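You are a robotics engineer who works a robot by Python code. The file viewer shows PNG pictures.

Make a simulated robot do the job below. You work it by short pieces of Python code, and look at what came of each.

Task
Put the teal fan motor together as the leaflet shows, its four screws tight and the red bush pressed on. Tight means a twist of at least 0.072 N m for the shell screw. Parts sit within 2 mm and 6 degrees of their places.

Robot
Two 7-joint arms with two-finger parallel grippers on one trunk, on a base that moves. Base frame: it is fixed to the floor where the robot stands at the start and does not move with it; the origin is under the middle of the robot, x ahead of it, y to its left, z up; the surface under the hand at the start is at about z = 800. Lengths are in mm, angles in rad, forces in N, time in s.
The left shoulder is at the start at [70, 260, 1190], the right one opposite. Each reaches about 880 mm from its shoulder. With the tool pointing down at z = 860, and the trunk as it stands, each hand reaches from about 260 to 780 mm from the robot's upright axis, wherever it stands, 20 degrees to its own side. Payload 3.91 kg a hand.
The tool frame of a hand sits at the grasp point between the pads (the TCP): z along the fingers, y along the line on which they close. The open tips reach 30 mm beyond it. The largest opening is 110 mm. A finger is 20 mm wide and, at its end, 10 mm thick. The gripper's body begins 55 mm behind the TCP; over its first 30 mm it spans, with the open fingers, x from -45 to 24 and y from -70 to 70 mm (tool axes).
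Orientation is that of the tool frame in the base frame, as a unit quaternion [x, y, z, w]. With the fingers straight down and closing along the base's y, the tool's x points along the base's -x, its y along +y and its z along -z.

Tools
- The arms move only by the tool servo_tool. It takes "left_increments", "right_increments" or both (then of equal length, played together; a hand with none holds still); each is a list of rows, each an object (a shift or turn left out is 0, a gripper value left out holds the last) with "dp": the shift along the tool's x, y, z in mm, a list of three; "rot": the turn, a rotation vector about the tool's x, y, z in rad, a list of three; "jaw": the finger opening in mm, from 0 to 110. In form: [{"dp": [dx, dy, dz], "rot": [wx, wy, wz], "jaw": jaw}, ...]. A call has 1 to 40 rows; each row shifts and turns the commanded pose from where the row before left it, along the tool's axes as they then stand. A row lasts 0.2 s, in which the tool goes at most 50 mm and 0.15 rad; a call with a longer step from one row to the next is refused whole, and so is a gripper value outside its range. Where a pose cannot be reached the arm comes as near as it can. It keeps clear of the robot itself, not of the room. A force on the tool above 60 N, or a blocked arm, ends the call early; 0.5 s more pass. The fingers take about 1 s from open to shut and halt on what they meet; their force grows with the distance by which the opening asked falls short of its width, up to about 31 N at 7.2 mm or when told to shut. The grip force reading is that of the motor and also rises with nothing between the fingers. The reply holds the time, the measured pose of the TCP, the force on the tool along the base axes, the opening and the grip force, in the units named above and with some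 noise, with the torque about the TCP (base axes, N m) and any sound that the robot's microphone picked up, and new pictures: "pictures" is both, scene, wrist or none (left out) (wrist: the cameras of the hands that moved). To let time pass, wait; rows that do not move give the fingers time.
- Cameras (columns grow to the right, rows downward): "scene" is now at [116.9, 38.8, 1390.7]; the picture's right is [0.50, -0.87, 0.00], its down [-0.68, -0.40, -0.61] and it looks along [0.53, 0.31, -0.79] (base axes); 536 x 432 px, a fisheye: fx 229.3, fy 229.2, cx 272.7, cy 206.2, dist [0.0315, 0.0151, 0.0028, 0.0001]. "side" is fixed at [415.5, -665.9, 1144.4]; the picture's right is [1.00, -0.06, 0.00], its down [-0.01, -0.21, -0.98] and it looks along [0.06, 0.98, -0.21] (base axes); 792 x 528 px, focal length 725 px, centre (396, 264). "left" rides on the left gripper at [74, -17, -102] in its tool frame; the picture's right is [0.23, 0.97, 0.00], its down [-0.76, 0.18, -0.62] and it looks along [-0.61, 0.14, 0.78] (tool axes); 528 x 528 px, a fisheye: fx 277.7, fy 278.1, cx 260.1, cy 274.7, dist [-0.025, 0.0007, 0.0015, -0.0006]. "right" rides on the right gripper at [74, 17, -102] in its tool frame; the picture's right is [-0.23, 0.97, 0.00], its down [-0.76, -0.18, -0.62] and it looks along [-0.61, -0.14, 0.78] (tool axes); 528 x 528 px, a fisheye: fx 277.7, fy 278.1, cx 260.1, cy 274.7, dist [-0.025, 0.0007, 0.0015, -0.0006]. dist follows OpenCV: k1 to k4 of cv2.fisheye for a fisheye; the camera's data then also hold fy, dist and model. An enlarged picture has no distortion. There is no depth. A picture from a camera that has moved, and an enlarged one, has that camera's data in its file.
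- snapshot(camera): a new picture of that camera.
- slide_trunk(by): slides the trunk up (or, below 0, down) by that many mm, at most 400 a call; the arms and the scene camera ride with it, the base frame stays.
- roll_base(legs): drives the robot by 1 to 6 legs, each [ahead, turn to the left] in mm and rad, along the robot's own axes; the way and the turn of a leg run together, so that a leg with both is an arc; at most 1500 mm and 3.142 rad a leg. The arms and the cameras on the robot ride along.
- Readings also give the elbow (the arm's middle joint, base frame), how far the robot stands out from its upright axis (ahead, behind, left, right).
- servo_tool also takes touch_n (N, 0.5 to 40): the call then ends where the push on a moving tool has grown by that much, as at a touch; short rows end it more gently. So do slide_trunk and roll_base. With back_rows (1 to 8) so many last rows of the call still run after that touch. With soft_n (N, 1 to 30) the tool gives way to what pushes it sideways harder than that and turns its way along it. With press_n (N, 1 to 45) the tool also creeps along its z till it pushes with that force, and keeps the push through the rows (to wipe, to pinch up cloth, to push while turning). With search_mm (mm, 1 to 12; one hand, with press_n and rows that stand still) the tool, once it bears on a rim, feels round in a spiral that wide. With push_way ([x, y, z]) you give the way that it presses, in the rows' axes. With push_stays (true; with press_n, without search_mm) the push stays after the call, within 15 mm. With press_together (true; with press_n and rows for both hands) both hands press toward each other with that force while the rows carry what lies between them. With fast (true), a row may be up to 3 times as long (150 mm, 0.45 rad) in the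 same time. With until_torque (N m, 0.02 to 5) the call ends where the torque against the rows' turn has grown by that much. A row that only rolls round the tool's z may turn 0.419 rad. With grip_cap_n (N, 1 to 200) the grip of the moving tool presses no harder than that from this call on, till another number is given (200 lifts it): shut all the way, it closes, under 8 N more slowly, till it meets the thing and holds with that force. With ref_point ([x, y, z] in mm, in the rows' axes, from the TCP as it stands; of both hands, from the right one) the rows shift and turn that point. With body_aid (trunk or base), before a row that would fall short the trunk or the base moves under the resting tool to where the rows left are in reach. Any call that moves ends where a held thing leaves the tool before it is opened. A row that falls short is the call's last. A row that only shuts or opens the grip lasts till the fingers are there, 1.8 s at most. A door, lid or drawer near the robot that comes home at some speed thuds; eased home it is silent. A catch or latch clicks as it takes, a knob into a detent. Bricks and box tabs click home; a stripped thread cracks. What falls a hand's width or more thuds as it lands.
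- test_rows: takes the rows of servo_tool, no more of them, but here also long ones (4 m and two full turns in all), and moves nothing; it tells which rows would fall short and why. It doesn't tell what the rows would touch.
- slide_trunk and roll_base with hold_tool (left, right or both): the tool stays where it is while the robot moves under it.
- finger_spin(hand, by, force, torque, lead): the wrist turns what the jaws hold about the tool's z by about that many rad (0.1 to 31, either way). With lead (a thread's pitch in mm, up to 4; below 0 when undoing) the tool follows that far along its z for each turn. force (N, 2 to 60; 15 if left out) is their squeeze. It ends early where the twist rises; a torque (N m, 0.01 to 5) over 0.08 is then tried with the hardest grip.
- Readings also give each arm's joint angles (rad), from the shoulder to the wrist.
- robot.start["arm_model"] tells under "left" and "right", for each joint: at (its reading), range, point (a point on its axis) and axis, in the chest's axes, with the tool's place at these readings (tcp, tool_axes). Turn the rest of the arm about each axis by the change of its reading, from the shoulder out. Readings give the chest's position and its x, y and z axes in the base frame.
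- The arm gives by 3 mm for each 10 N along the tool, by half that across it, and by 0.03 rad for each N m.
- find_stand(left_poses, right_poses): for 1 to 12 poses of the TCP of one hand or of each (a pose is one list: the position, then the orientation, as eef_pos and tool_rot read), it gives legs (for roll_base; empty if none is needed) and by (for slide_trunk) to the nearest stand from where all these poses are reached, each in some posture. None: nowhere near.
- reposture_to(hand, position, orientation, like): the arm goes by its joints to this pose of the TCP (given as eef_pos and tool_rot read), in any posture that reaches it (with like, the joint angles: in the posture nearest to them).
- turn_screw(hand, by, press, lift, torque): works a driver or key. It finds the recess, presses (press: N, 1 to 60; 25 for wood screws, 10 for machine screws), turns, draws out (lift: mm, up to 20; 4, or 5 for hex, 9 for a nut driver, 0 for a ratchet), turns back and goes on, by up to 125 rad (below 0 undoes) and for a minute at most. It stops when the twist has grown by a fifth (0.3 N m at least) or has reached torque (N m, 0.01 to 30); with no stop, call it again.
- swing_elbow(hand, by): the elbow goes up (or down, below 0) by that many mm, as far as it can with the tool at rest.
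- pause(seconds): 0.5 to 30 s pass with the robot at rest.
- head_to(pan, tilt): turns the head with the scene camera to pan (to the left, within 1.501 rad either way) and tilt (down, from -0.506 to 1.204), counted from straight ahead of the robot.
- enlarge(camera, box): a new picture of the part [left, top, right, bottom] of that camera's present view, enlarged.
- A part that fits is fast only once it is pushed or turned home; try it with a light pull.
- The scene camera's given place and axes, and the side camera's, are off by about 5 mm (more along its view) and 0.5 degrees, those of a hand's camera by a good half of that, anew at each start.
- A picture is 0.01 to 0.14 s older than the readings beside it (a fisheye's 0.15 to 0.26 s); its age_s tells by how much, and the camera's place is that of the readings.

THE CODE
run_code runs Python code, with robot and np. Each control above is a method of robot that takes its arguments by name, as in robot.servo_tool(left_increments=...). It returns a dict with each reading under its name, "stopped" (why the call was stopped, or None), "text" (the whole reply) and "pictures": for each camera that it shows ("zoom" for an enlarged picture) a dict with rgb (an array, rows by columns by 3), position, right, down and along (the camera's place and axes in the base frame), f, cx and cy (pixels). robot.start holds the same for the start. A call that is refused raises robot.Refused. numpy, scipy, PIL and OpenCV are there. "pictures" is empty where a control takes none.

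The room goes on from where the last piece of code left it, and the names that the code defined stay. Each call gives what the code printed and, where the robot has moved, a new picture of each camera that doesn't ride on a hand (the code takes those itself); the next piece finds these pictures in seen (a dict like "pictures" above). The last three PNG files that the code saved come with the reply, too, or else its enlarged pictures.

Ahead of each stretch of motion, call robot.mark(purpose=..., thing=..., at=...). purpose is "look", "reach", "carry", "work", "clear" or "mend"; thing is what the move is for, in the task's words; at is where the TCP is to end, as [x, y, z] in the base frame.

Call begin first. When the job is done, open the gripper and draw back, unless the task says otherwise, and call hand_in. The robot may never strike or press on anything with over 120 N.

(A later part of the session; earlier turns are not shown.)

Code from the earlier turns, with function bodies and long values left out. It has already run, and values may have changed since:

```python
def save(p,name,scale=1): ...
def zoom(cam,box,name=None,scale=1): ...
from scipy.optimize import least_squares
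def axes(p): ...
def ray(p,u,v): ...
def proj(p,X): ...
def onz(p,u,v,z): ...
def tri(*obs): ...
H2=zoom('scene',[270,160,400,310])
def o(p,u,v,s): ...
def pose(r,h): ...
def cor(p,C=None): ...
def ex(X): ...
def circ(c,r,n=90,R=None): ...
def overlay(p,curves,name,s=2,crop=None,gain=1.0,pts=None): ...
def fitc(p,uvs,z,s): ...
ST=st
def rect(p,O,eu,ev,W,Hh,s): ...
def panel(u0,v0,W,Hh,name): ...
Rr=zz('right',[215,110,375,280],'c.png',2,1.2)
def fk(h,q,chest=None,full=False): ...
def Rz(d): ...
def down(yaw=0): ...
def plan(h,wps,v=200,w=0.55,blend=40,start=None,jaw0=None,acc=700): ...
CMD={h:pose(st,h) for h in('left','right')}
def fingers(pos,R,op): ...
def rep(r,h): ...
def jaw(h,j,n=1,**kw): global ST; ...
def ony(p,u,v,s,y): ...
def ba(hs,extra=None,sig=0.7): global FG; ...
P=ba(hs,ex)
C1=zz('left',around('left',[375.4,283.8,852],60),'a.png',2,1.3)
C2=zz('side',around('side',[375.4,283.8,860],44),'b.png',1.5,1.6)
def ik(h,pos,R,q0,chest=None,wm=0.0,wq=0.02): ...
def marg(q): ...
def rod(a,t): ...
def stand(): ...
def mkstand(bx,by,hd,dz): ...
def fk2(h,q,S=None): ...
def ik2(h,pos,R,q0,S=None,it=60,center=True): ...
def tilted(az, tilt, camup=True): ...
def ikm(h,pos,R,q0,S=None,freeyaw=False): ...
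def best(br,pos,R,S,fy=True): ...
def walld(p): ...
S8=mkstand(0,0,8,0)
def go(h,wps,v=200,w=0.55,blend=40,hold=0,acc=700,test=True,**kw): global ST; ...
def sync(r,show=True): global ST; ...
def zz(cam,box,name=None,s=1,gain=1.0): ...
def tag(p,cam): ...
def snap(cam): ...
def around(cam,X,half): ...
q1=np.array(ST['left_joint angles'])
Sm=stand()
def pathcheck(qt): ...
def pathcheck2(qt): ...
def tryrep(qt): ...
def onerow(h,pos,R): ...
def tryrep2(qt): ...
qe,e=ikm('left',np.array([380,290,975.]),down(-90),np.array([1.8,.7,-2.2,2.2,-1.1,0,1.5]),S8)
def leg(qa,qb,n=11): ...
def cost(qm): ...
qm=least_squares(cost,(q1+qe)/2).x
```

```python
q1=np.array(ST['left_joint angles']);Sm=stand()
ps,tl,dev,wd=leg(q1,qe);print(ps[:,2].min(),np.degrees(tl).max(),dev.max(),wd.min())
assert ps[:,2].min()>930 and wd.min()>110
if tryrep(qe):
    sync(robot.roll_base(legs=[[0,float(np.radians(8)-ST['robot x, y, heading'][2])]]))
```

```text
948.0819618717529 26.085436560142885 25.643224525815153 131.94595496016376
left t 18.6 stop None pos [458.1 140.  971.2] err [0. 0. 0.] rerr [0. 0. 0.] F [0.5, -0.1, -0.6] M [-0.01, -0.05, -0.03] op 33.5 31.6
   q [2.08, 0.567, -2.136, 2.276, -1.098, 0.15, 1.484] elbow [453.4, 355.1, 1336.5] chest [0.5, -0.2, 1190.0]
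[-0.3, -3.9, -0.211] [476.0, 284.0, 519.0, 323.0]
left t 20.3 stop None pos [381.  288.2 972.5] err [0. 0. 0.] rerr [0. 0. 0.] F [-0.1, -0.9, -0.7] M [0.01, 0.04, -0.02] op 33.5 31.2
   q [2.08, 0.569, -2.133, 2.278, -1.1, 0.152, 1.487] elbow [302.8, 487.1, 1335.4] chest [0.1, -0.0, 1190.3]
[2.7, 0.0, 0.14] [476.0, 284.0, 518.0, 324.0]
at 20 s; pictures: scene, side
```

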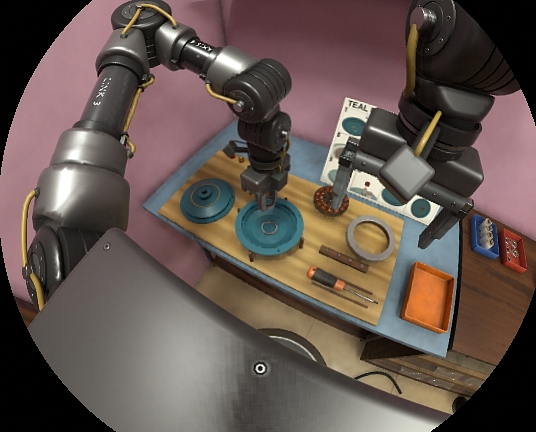

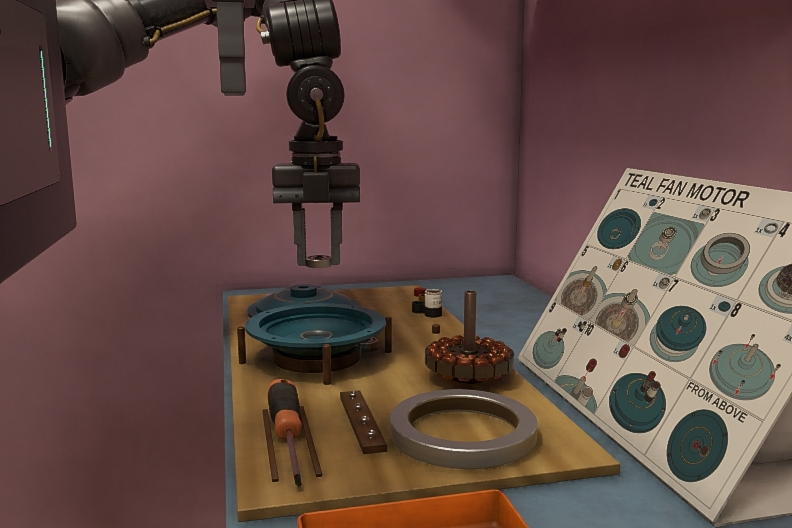

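```python
from scipy.ndimage import map_coordinates,gaussian_filter
def edgepts(p,c,r,R=None,arc=(0,360),n=72,srch=1.2,pol=0,thr=2.0,sm=1.0):
    q=cor(p);g=gaussian_filter(p['rgb'].astype(float),(sm,sm,0));out=[];R=np.eye(3) if R is None else R
    for t in np.radians(np.linspace(arc[0],arc[1],n,endpoint=False)):
        d=R@[np.cos(t),np.sin(t),0];rs=r+np.linspace(-srch,srch,61);uv=proj(q,np.array(c)+rs[:,None]*d)
        if uv.min()<1 or uv[:,0].max()>g.shape[1]-2 or uv[:,1].max()>g.shape[0]-2: continue
        v=np.stack([map_coordinates(g[...,k],[uv[:,1],uv[:,0]],order=1) for k in range(3)],1)
        dv=np.gradient(v,axis=0)/np.linalg.norm(uv[1]-uv[0]);m=np.linalg.norm(dv,axis=1) if pol==0 else pol*dv.sum(1)/1.7
        i=np.argmax(m)
        if 1<i<59 and m[i]>thr:
            w=np.clip(m-0.7*m[i],0,None)*(np.abs(np.arange(61)-i)<12);out.append((w[:,None]*uv).sum(0)/w.sum())
    return np.array(out)
def cfit(p,c,r,fixr=False,**kw):
    c=np.array(c,float)
    for it in range(2):
        uv=edgepts(p,c,r,**kw);q=cor(p);X=np.array([onz(q,u,v,c[2]) for u,v in uv])[:,:2]
        s=least_squares(lambda x:np.hypot(*(X-x[:2]).T)-(r if fixr else x[2]),[c[0],c[1],r],loss='cauchy',f_scale=.1)
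        c[:2]=s.x[:2];r=r if fixr else s.x[2]
    p.setdefault('edges',[]).append(uv)
    return c,round(float(r),2),len(uv),round(float(np.median(np.abs(s.fun))),2)
D1=zz('left',[100,40,380,320],'c.png',2,1.2)
CMD['left']=(pose(ST,'left')[0],pose(ST,'left')[1])
robot.mark(purpose='carry',thing='lower bearing',at=[375.4,283.8,871])
go('left',[([375.4,283.8,890],down(-90))],v=150)
D2=zz('left',around('left',[375.4,283.8,852],65),'a.png',2,1.2)
D3=zz('side',around('side',[375.4,283.8,860],44),'b.png',1.5,1.6)
print('C1',cfit(C1,[375.4,283.8,843],22.6),'D1',cfit(D1,[375.4,283.8,843],22.6),cfit(D1,[375.6,284,863],94.4,srch=2))
```

```text
left t 21.9 stop None pos [376.5 283.2 889.1] err [ 1.1 -0.6 -0.9] rerr [-0.08  0.24 -0.  ] F [0.2, 0.1, -1.0] M [0.01, 0.03, 0.05] op 33.5 30.9
   q [1.873, 0.532, -2.19, 2.231, -1.047, -0.059, 1.463] elbow [337.6, 480.8, 1276.1] chest [0.2, 0.8, 1190.6]
   >> left joints allow a turn about the tool's z of: [4.363, -1.396]
C1 (array([376.45, 284.82, 843.  ]), 22.31, 72, 0.01) D1 (array([377.66, 283.29, 843.  ]), 22.42, 46, 0.08) (array([377.72, 283.56, 863.  ]), 95.19, 62, 0.06)
at 22 s; pictures: scene, side, c.png, a.png, b.png
```

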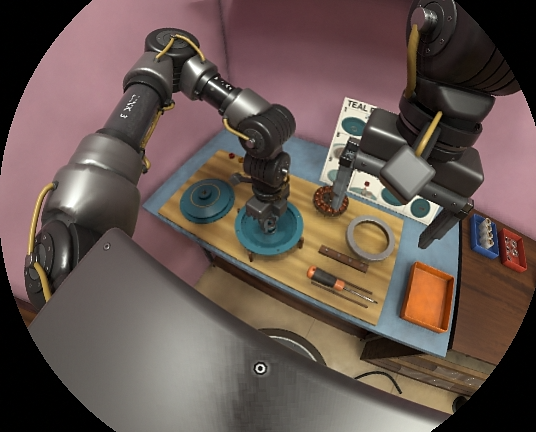

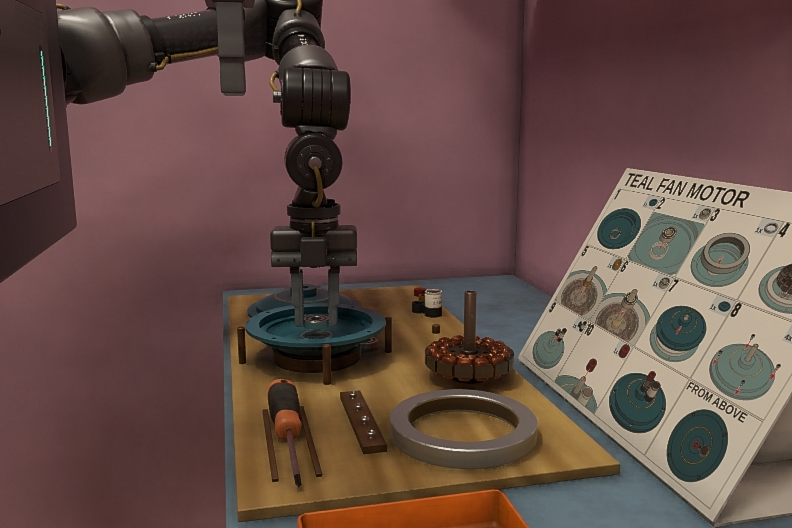

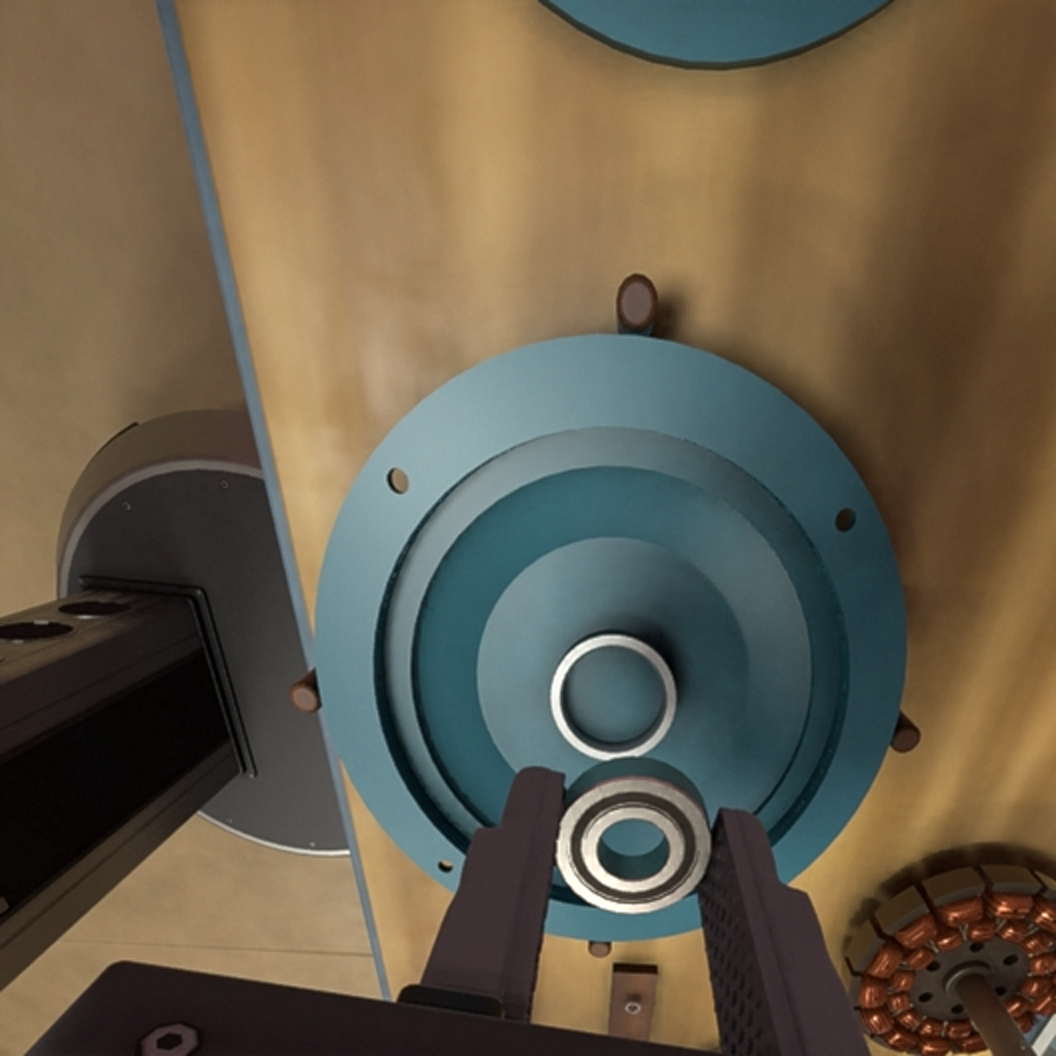

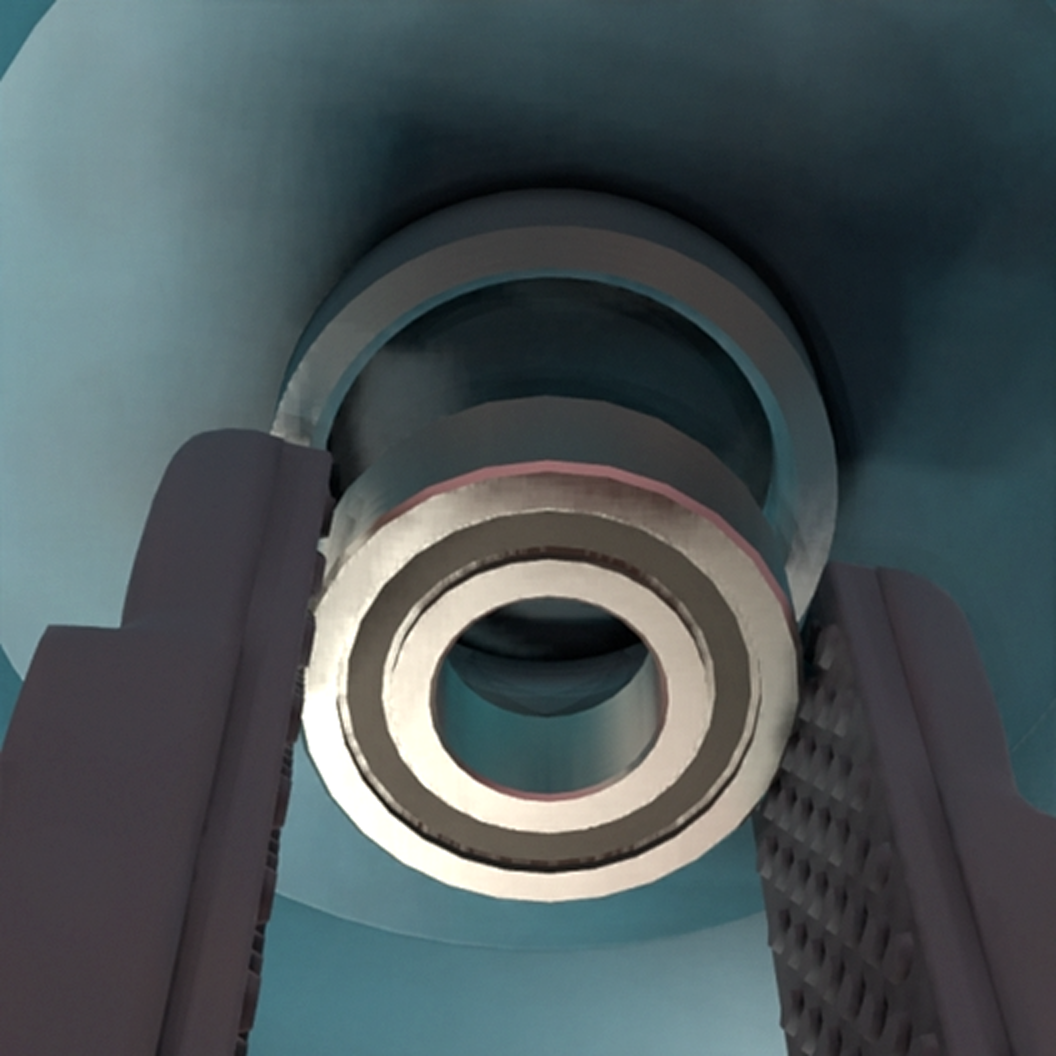

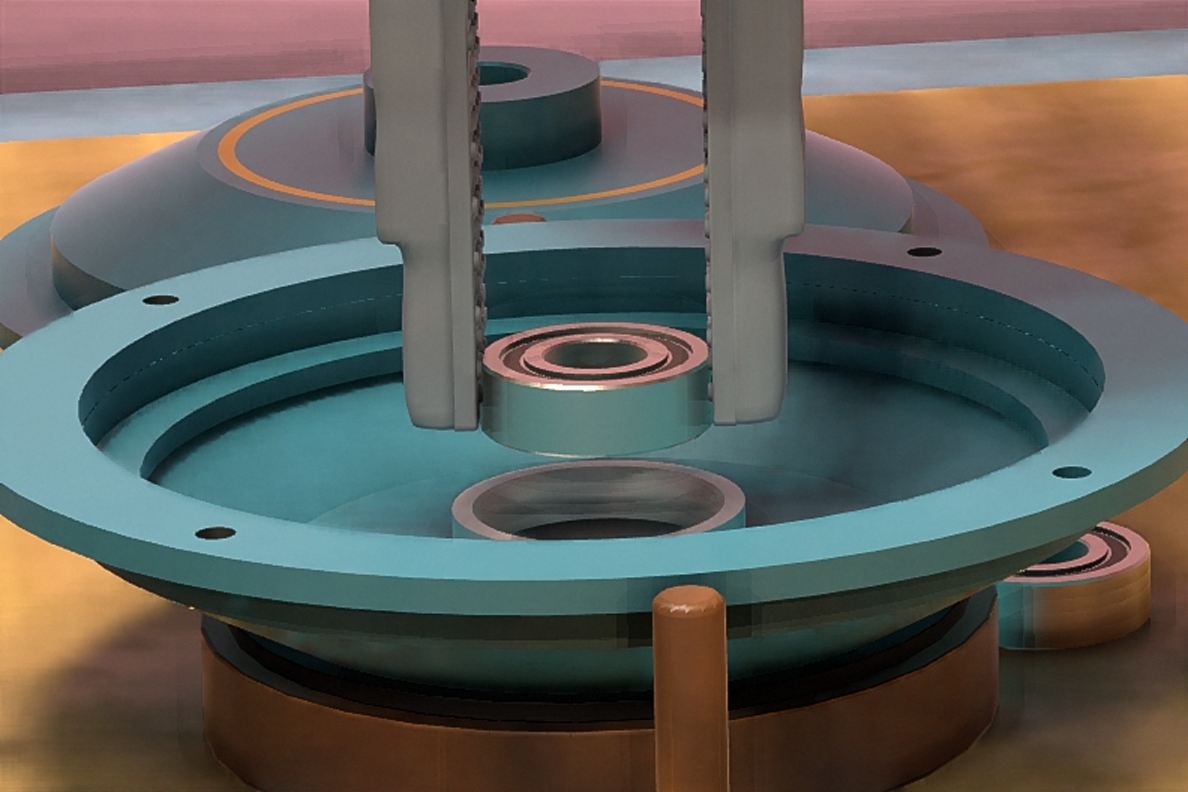

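```python
for z in(867,868,869): print('brg',cfit(D2,[376.5,283.2,z],17.4,arc=(-150,-30)),cfit(D2,[376.5,283.2,z],11.7,pol=-1,srch=.8))
for z in(842,843,844): print('seat',cfit(D2,[377,283.5,z],22.4,arc=(25,150),thr=.5))
print('side',cfit(D3,[376,283.5,843],22.4,srch=.8,arc=(-20,200)),cfit(D3,[376,283.5,868],11.7,pol=-1,srch=.8))
print(tri(o(cor(D2),549,696,2),o(cor(D3),596,355,1.5)))
overlay(D2,[circ([377.3,283.4,843],22.4),circ([377.3,283.4,843],19.2),circ([376.5,283.2,868],17.5),circ([376.5,283.2,857],17.5)],'a.png',2,gain=1.3)
```

```text
brg (array([377.3 , 281.23, 867.  ]), 14.89, 72, 0.02) (array([376.48, 283.28, 867.  ]), 11.88, 35, 0.27)
brg (array([375.37, 279.18, 868.  ]), 14.28, 67, 0.12) (array([377.04, 282.28, 868.  ]), 11.56, 49, 0.02)
brg (array([377.02, 282.33, 869.  ]), 17.17, 72, 0.03) (array([376.89, 282.87, 869.  ]), 11.47, 48, 0.02)
seat (array([377.22, 283.43, 842.  ]), 22.67, 71, 0.01)
seat (array([377.09, 283.91, 843.  ]), 22.52, 71, 0.01)
seat (array([376.96, 284.39, 844.  ]), 22.37, 71, 0.01)
side (array([375.93, 283.53, 843.  ]), 22.14, 55, 0.27) (array([375.65, 281.94, 868.  ]), 10.93, 70, 0.09)
(array([376.45, 282.14, 867.74]), array([0.69, 0.69]))
at 22 s; pictures: a.png
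```

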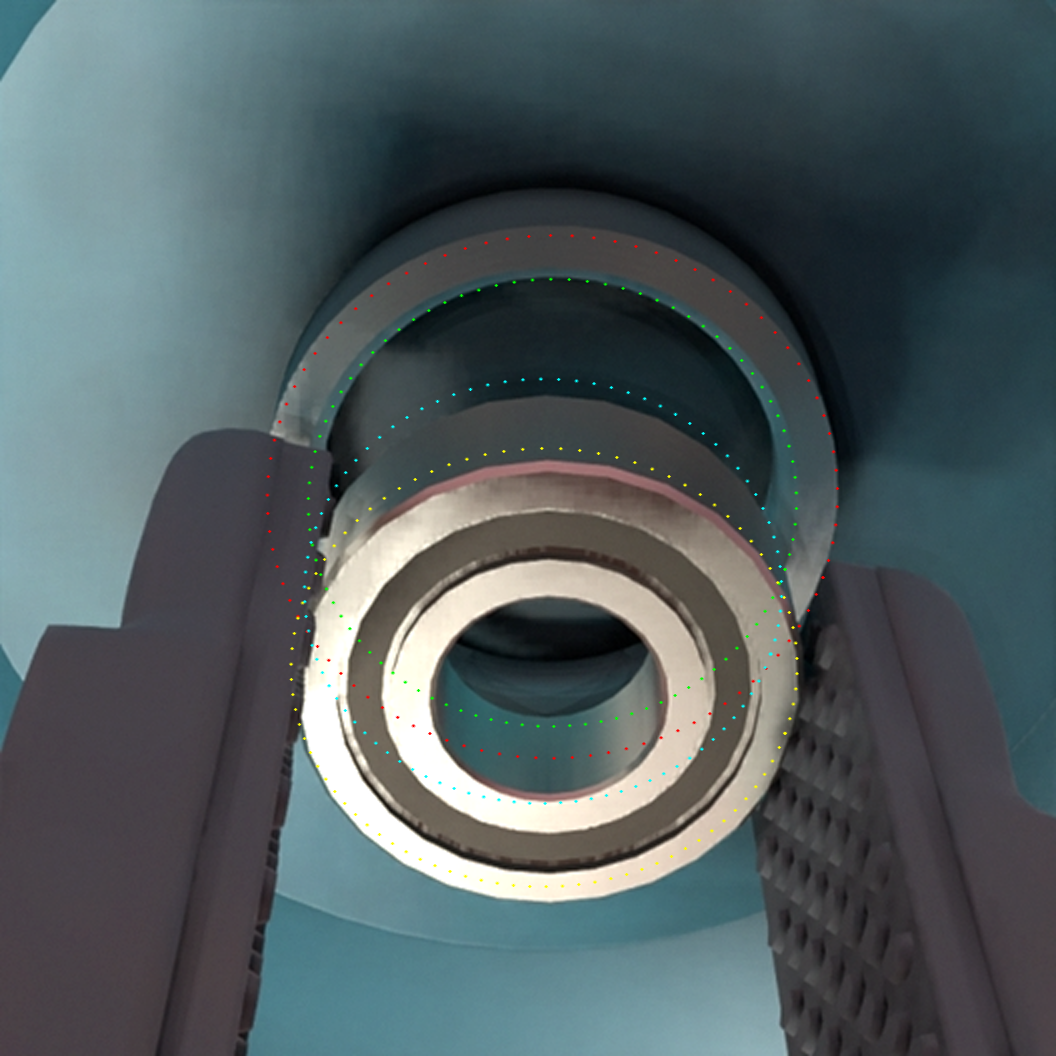

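```python
go('left',[([376.6,284.8,881],None),([376.6,284.8,868],None)],v=25,blend=3,touch_n=4)
D4=zz('left',around('left',[375.4,283.8,848],65),'a.png',1.5,1.2)
D5=zz('side',around('side',[375.4,283.8,850],44),'b.png',1.5,1.6)
```

```text
left t 23.5 stop stopped in row 5 (left hand): the force on the tool changed by as much as was asked; the commanded pose now lies on the row's line, as far along as the tool got pos [376.5 285.9 873.7] err [-0.1  1.1  5.7] rerr [-0.08  0.08 -0.  ] F [0.5, -0.8, 0.6] M [0.01, -0.01, 0.02] op 33.5 31.2
   q [1.834, 0.534, -2.197, 2.211, -1.04, -0.093, 1.44] elbow [338.9, 484.7, 1263.9] chest [-0.1, 0.8, 1190.5]
   >> left joints allow a turn about the tool's z of: [4.363, -1.571]
   >> stopped in row 5 (left hand): the force on the tool changed by as much as was asked; the commanded pose now lies on the row's line, as far along as the tool got
at 24 s; pictures: scene, side, a.png, b.png
```

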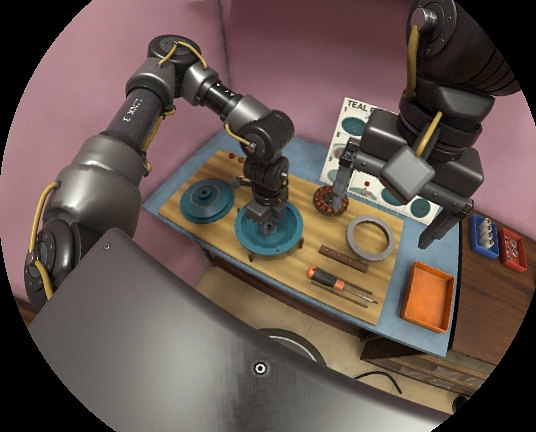

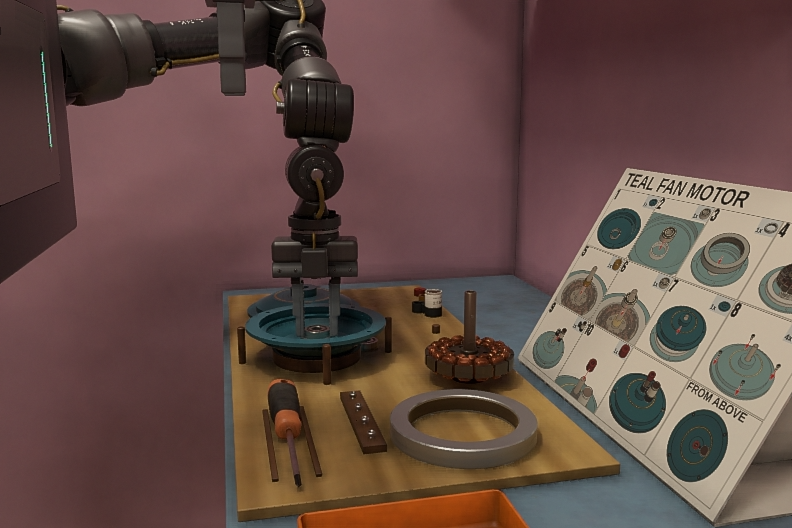

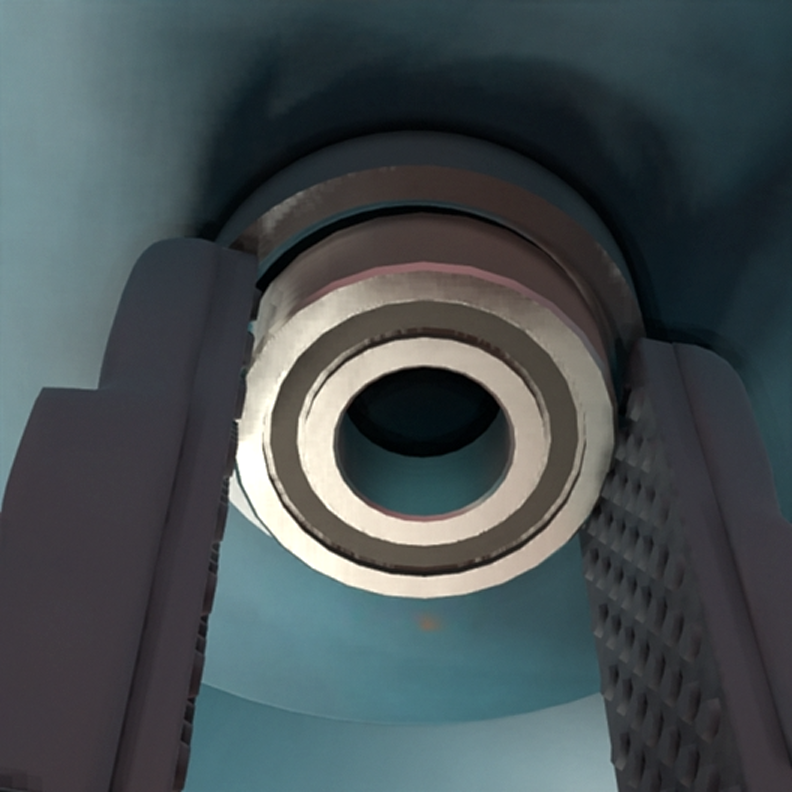

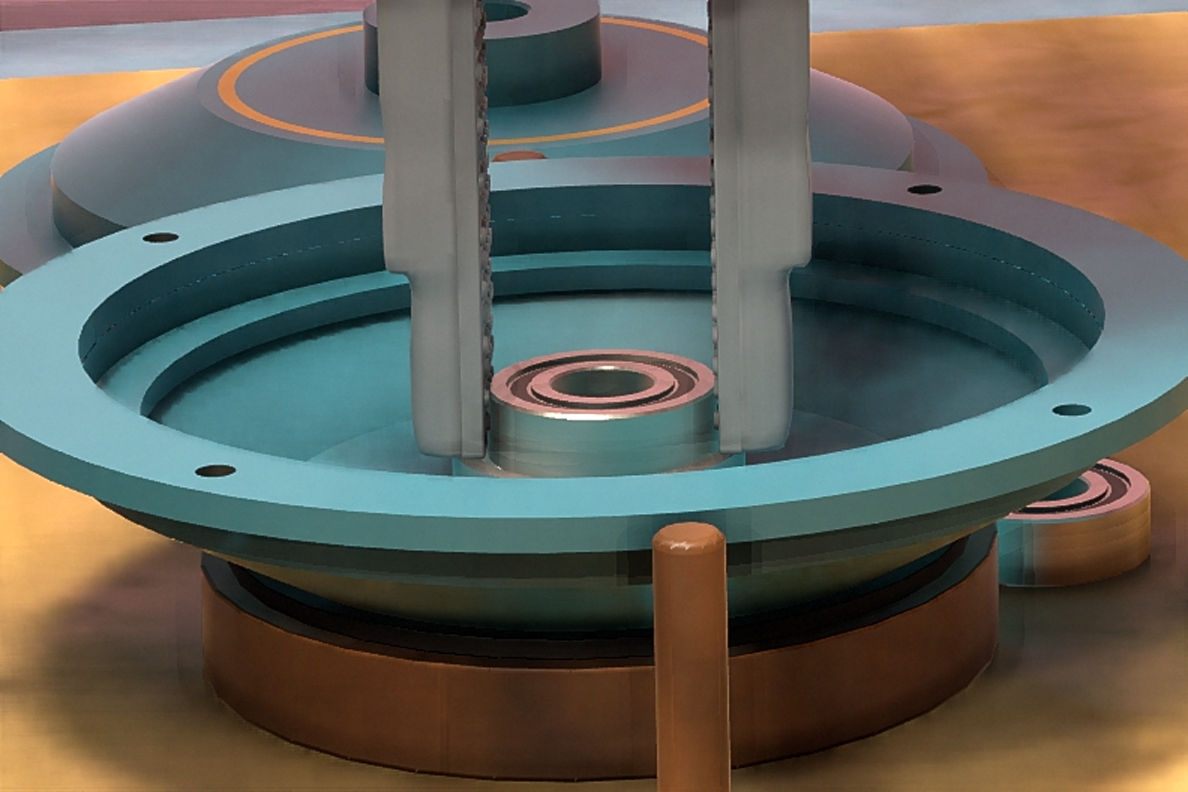

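```python
robot.mark(purpose='work',thing='lower bearing: release into its seat and press home',at=[376.5,285,875])
jaw('left',42)
D4=zz('left',around('left',[375.4,283.8,848],65),'a.png',1.5,1.2)
D5=zz('side',around('side',[375.4,283.8,850],44),'b.png',1.5,1.6)
```

```text
left t 24.3 stop None pos [376.3 286.4 874.4] err [-0.2  0.5  0.7] rerr [0. 0. 0.] F [-0.4, 0.7, 0.9] M [0.04, -0.01, -0.02] op 42.5 0.5
   q [1.834, 0.538, -2.197, 2.213, -1.042, -0.094, 1.44] elbow [338.9, 484.7, 1263.9] chest [0.1, 0.7, 1190.6]
   >> left joints allow a turn about the tool's z of: [4.363, -1.571]
at 24 s; pictures: scene, side, a.png, b.png
```

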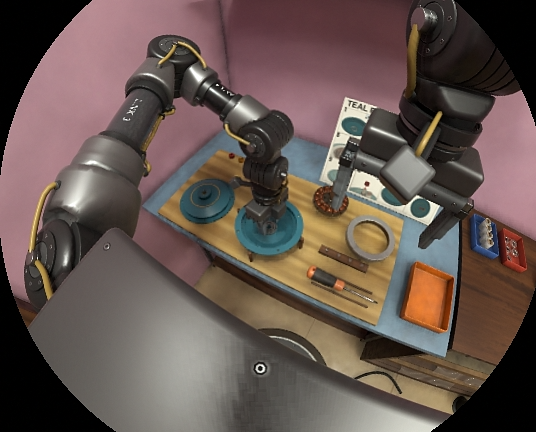

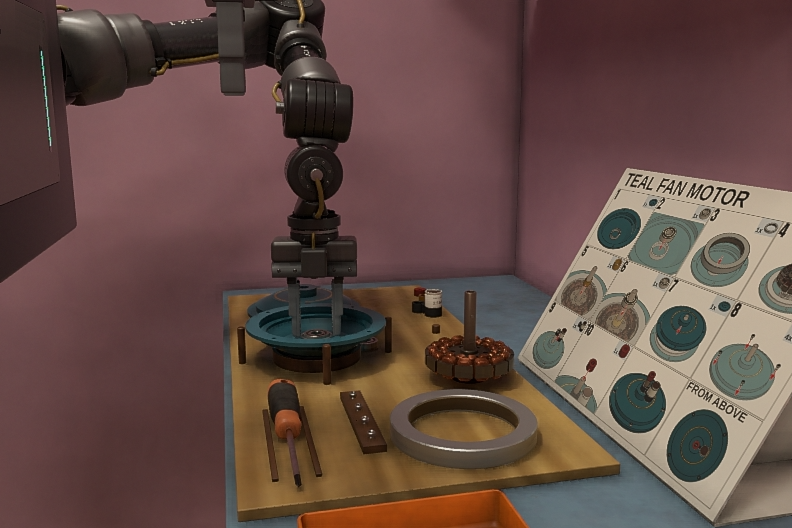

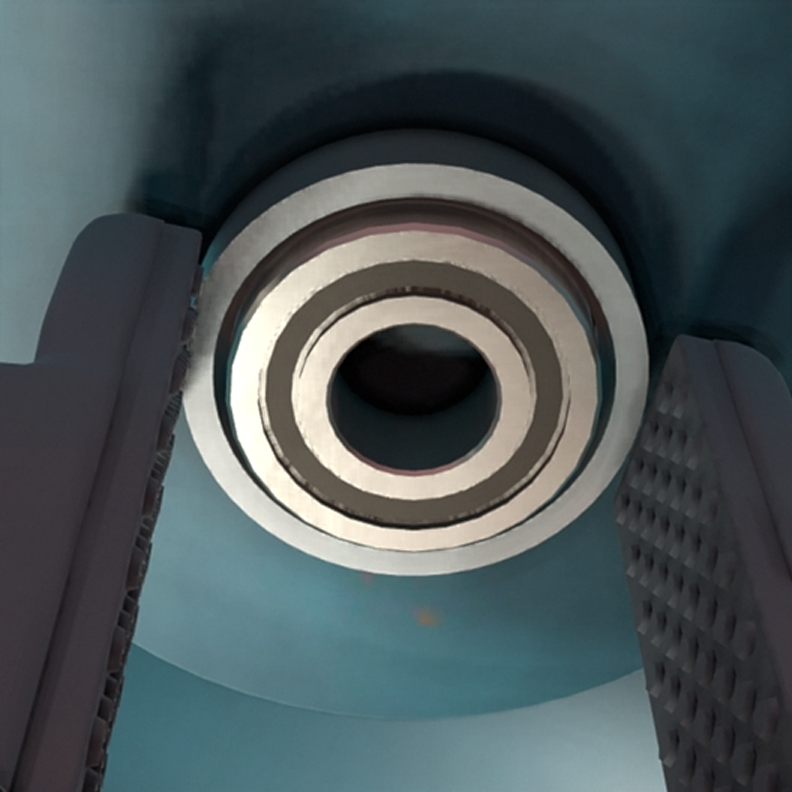

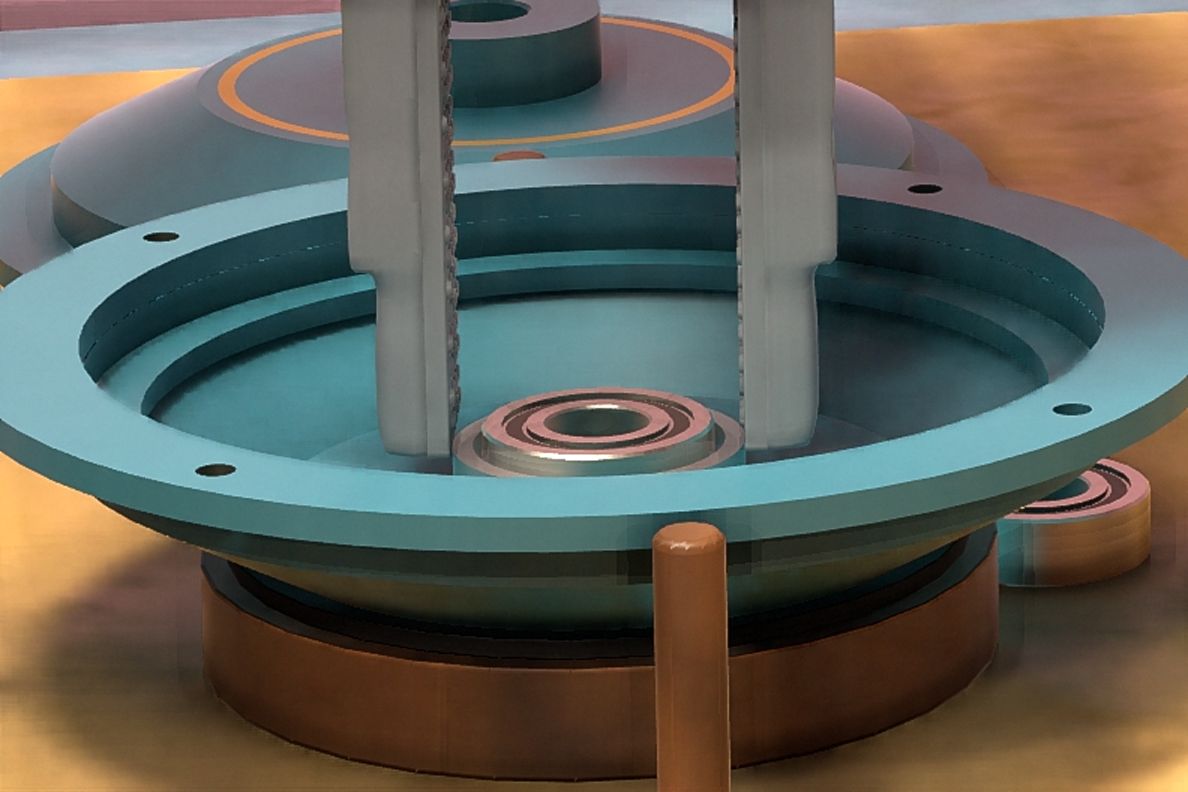

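```python
print('floor',ony(C2,599,519,1.5,283.5+17.7),'rim',ony(C2,599,466,1.5,283.5+19.2),'brg top',ony(D5,596,422,1.5,283.5))
def press(h,n,rows=5,**kw):
    global ST
    r=robot.servo_tool(**{h+'_increments':[{'dp':[0,0,0]}]*rows},press_n=n,**kw);ST=r;rep(r,h);CMD[h]=(pose(r,h)[0],CMD[h][1]);return r
CMD['left']=(pose(ST,'left')[0],down(-90))
go('left',[([376.3,284.2,882],None,42),([376.3,284.2,883],None,8)],v=30,blend=1,hold=2)
go('left',[([376.3,284.2,873],None)],v=20,touch_n=5)
r=press('left',20)
D5=zz('side',around('side',[375.4,283.8,850],44),'b.png',1.5,1.6)
```

```text
floor [374.77 301.2  835.8 ] rim [374.91 302.7  843.86] brg top [375.22 283.5  846.81]
left t 25.2 stop None pos [375.7 282.4 882.6] err [-0.6 -1.8 -0.4] rerr [-0.08  0.08 -0.  ] F [0.8, 0.1, 0.2] M [-0.01, 0.03, -0.01] op 9.1 0.0
   q [1.852, 0.534, -2.187, 2.225, -1.051, -0.077, 1.457] elbow [335.6, 480.7, 1267.4] chest [0.1, 0.8, 1190.6]
   >> left joints allow a turn about the tool's z of: [4.363, -1.396]
left t 26.6 stop stopped in row 3 (left hand): the force on the tool changed by as much as was asked; the commanded pose now lies on the row's line, as far along as the tool got pos [376.8 284.8 876.2] err [0.5 0.6 3.2] rerr [-0.08  0.08 -0.  ] F [0.4, 0.0, 1.1] M [0.03, -0.03, -0.01] op 9.1 0.0
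   q [1.838, 0.538, -2.19, 2.215, -1.049, -0.087, 1.443] elbow [337.6, 483.1, 1261.7] chest [-0.1, 0.8, 1190.5]
   >> left joints allow a turn about the tool's z of: [4.363, -1.571]
   >> stopped in row 3 (left hand): the force on the tool changed by as much as was asked; the commanded pose now lies on the row's line, as far along as the tool got
left t 27.8 stop None pos [376.7 284.6 876.2] err [-0.1 -0.2  0. ] rerr [ 0.16 -0.16  0.  ] F [0.9, 2.8, 18.5] M [0.04, 0.11, -0.05] op 8.9 0.0
   q [1.834, 0.536, -2.189, 2.211, -1.051, -0.089, 1.443] elbow [337.6, 483.3, 1260.5] chest [-0.2, -0.5, 1189.9]
   >> left joints allow a turn about the tool's z of: [4.363, -1.571]
at 28 s; pictures: scene, side, b.png
```

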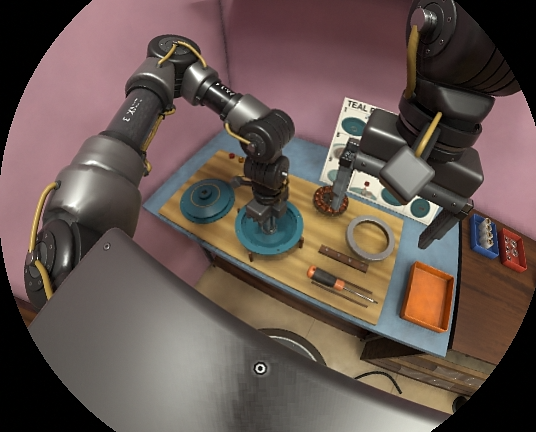

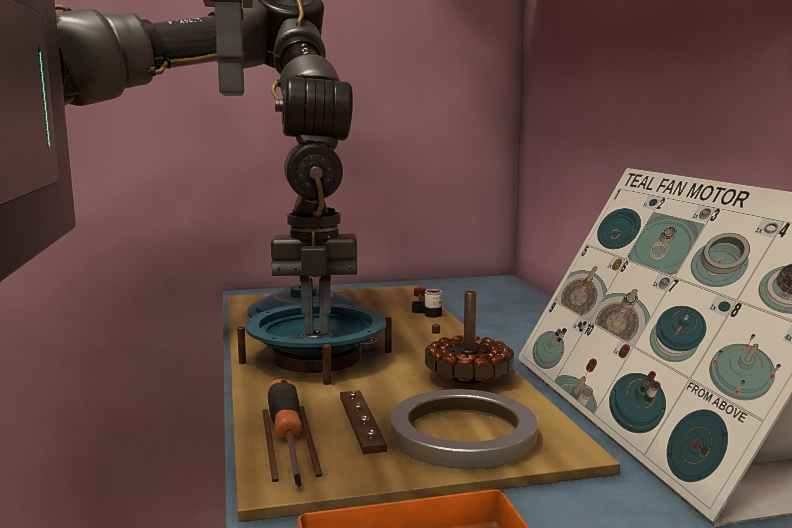

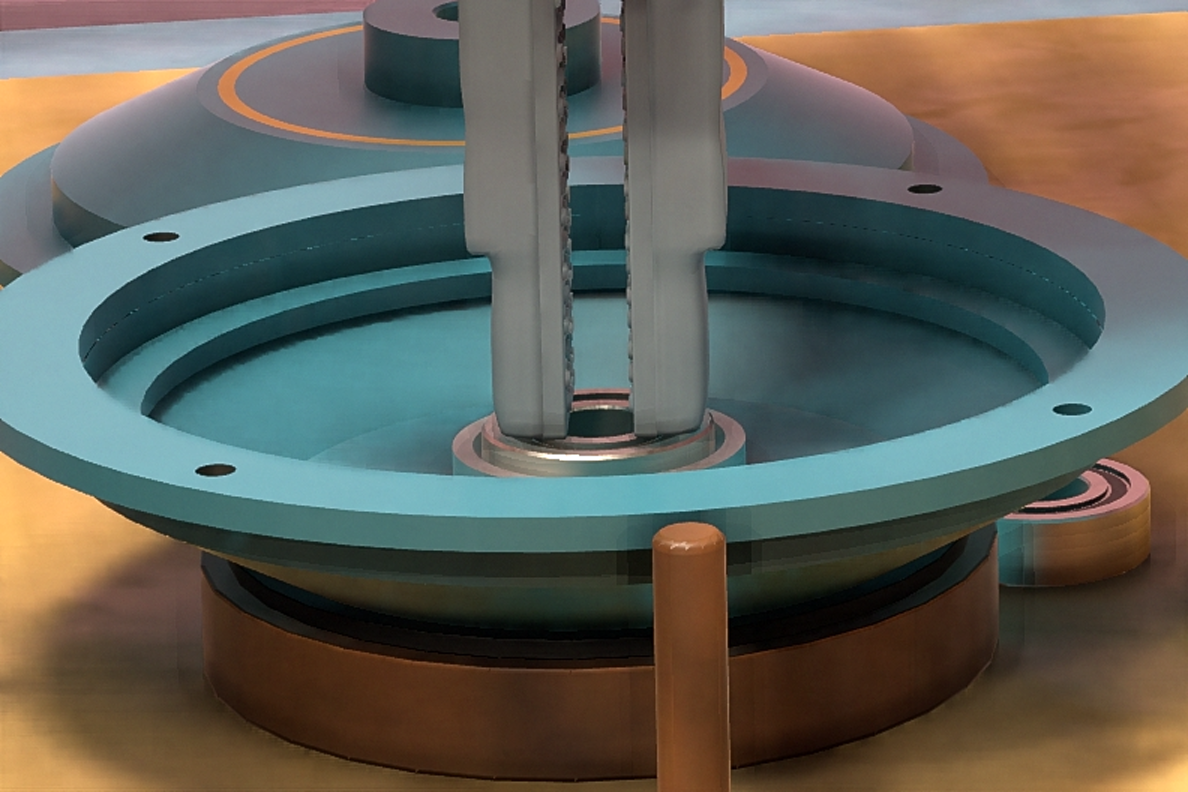

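```python
print(cfit(Rr,[536,29.5,832.5],75.5,srch=2),cfit(H2,[536,29.5,832.5],57.8,srch=2))
robot.mark(purpose='reach',thing='rotor ring',at=[536.5,29.5,846])
go('left',[([378,282,935],None,8),([536.5,29.5,935],None,70),([536.5,29.5,880],None,70)],v=230,blend=50)
E1=zz('left',around('left',[536.5,29.5,832],150),'a.png',2,1.2)
E2=zz('side',[370,330,560,480],'b.png',1.5,1.6)
print(cfit(E1,[536.5,29.5,832.5],75.5,srch=2),cfit(E1,[536.5,29.5,832.5],57.5,srch=2))
```

```text
(array([535.74,  30.01, 832.5 ]), 75.91, 72, 0.19) (array([534.61,  30.56, 832.5 ]), 57.14, 72, 0.15)
left t 30.6 stop None pos [534.6  28.2 875.5] err [-1.9 -1.3 -4.5] rerr [0. 0. 0.] F [1.1, -0.8, 0.4] M [0.0, 0.0, 0.03] op 69.9 0.1
   q [1.737, -0.22, -2.108, 1.25, -1.066, 0.33, 1.37] elbow [403.9, 212.1, 1235.9] chest [0.6, 0.1, 1190.5]
   >> left joints allow a turn about the tool's z of: [4.712, -1.745]
(array([538.16,  32.9 , 832.5 ]), 74.77, 49, 0.13) (array([537.39,  32.85, 832.5 ]), 57.34, 62, 0.18)
at 31 s; pictures: scene, side, a.png, b.png
```

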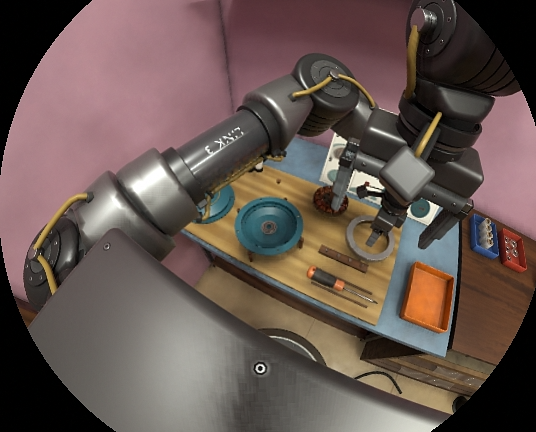

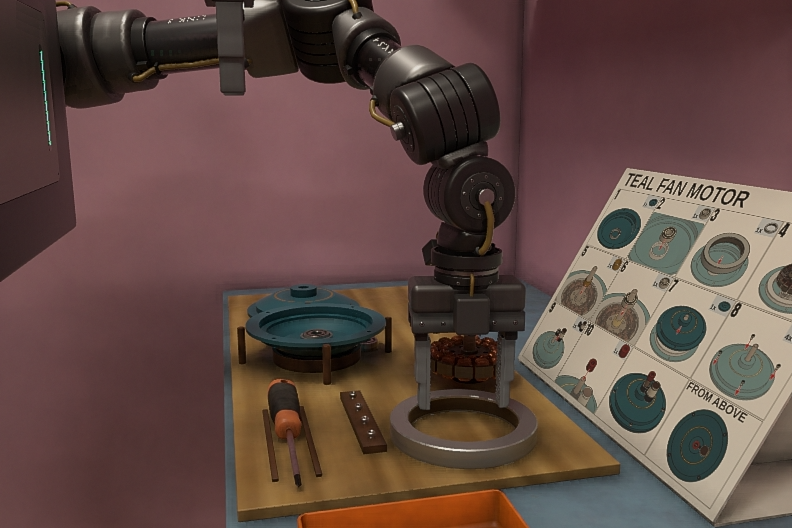

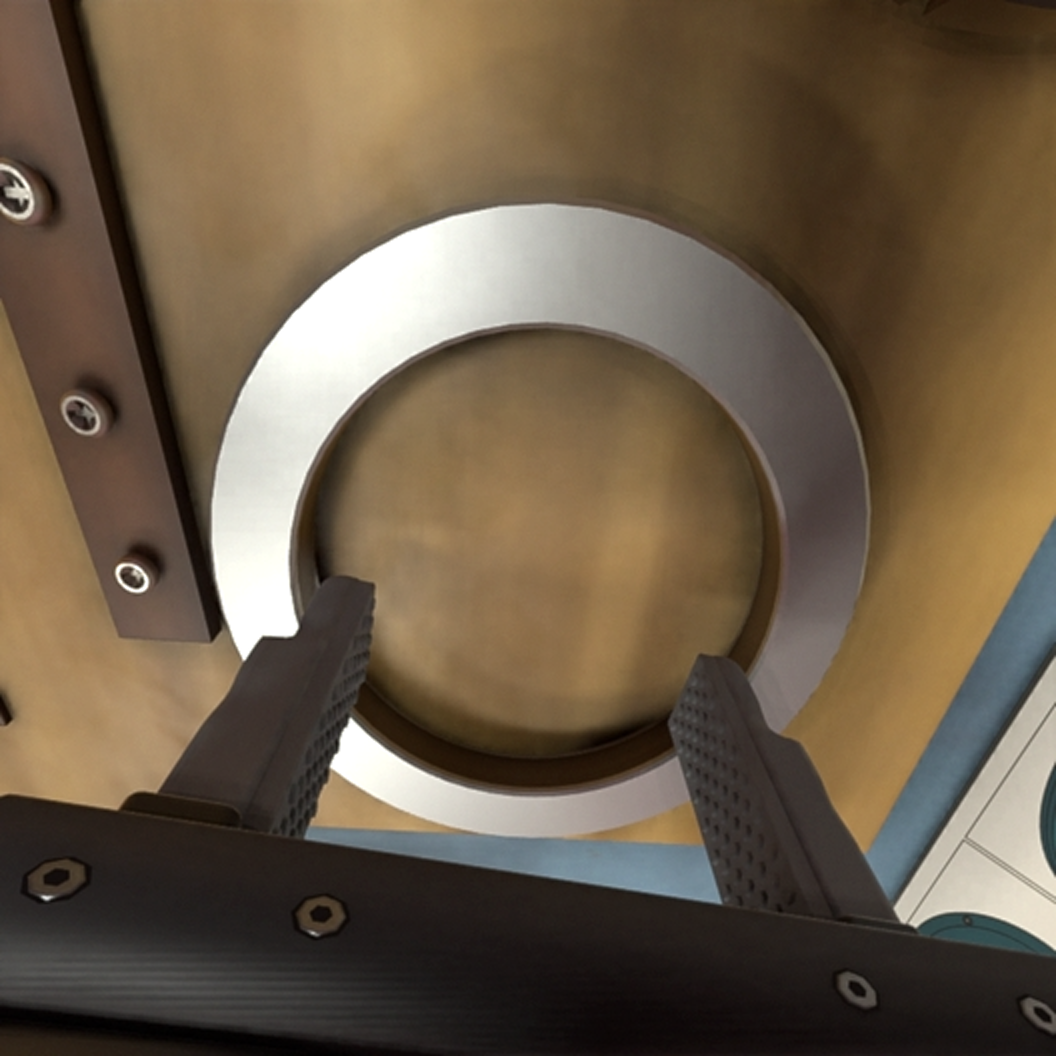

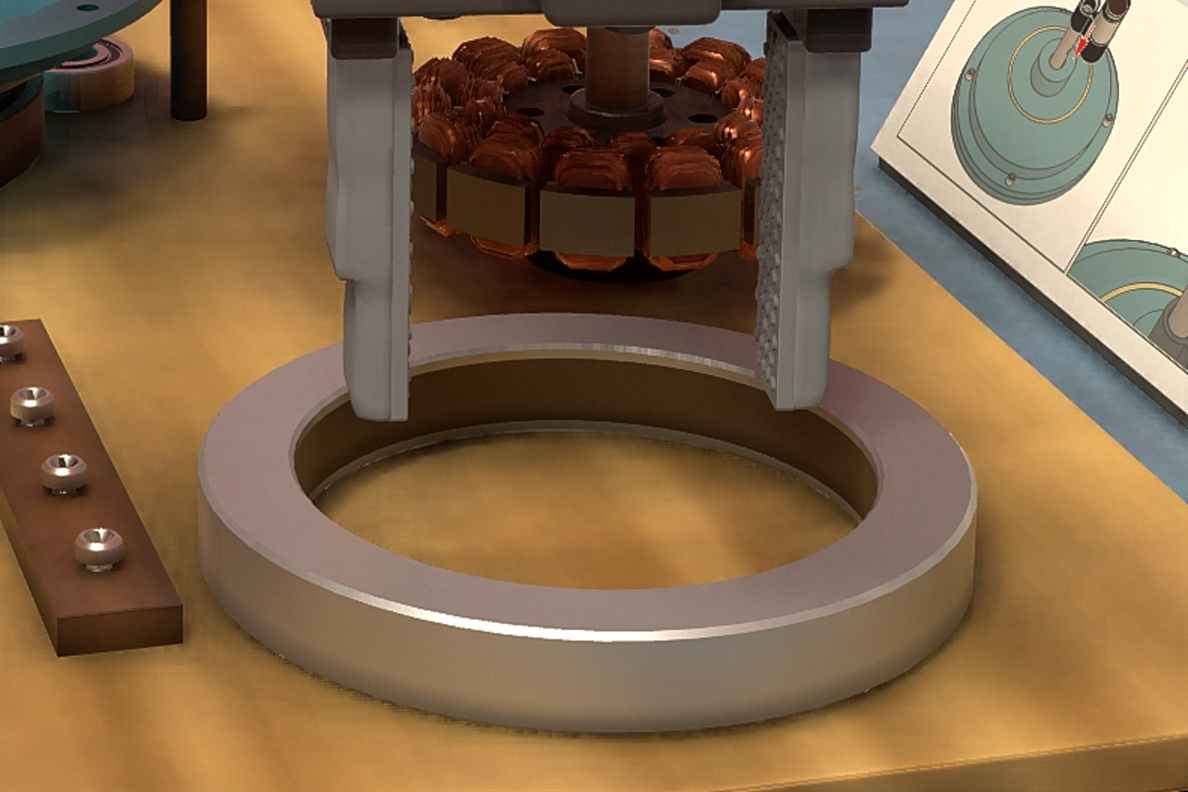

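```python
for z in(830,831,832,833): print(z,cfit(E1,[537.5,32,z],57.7,srch=1.5,pol=1),cfit(E1,[537.5,32,z],74.4,srch=1.5,pol=-1,arc=(20,220)),cfit(E2,[535.5,31,z],57.5,srch=2,arc=(180,360)))
pl,Rl=pose(ST,'left')
overlay(E2,[circ([535.5,31,832],74.5),circ([535.5,31,832],57.7),circ([535.5,31,812.5],75.3)]+fingers(pl,Rl,72),'b.png',1.5,gain=1.6)
overlay(E1,[circ([537.4,32.4,832],74.5),circ([537.4,32.4,832],57.7),circ(P['sc2'],4),circ(P['sc3'],4),circ(P['sc4'],4)]+fingers(pl,Rl,72),'a.png',2,gain=1.1)
```

```text
830 (array([537.73,  31.69, 830.  ]), 58.35, 66, 0.28) (array([538.9 ,  31.62, 830.  ]), 76.4, 66, 0.1) (array([536.78,  33.44, 830.  ]), 58.11, 71, 0.1)
831 (array([537.63,  32.15, 831.  ]), 57.95, 65, 0.27) (array([538.76,  32.08, 831.  ]), 75.88, 66, 0.11) (array([536.35,  31.16, 831.  ]), 57.87, 72, 0.09)
832 (array([538.08,  32.98, 832.  ]), 58.04, 60, 0.04) (array([538.62,  32.55, 832.  ]), 75.36, 66, 0.1) (array([535.99,  28.94, 832.  ]), 57.72, 72, 0.09)
833 (array([537.23,  33.17, 833.  ]), 57.12, 60, 0.2) (array([538.49,  33.01, 833.  ]), 74.84, 66, 0.1) (array([535.66,  26.8 , 833.  ]), 57.61, 72, 0.09)
at 31 s; pictures: b.png, a.png
```

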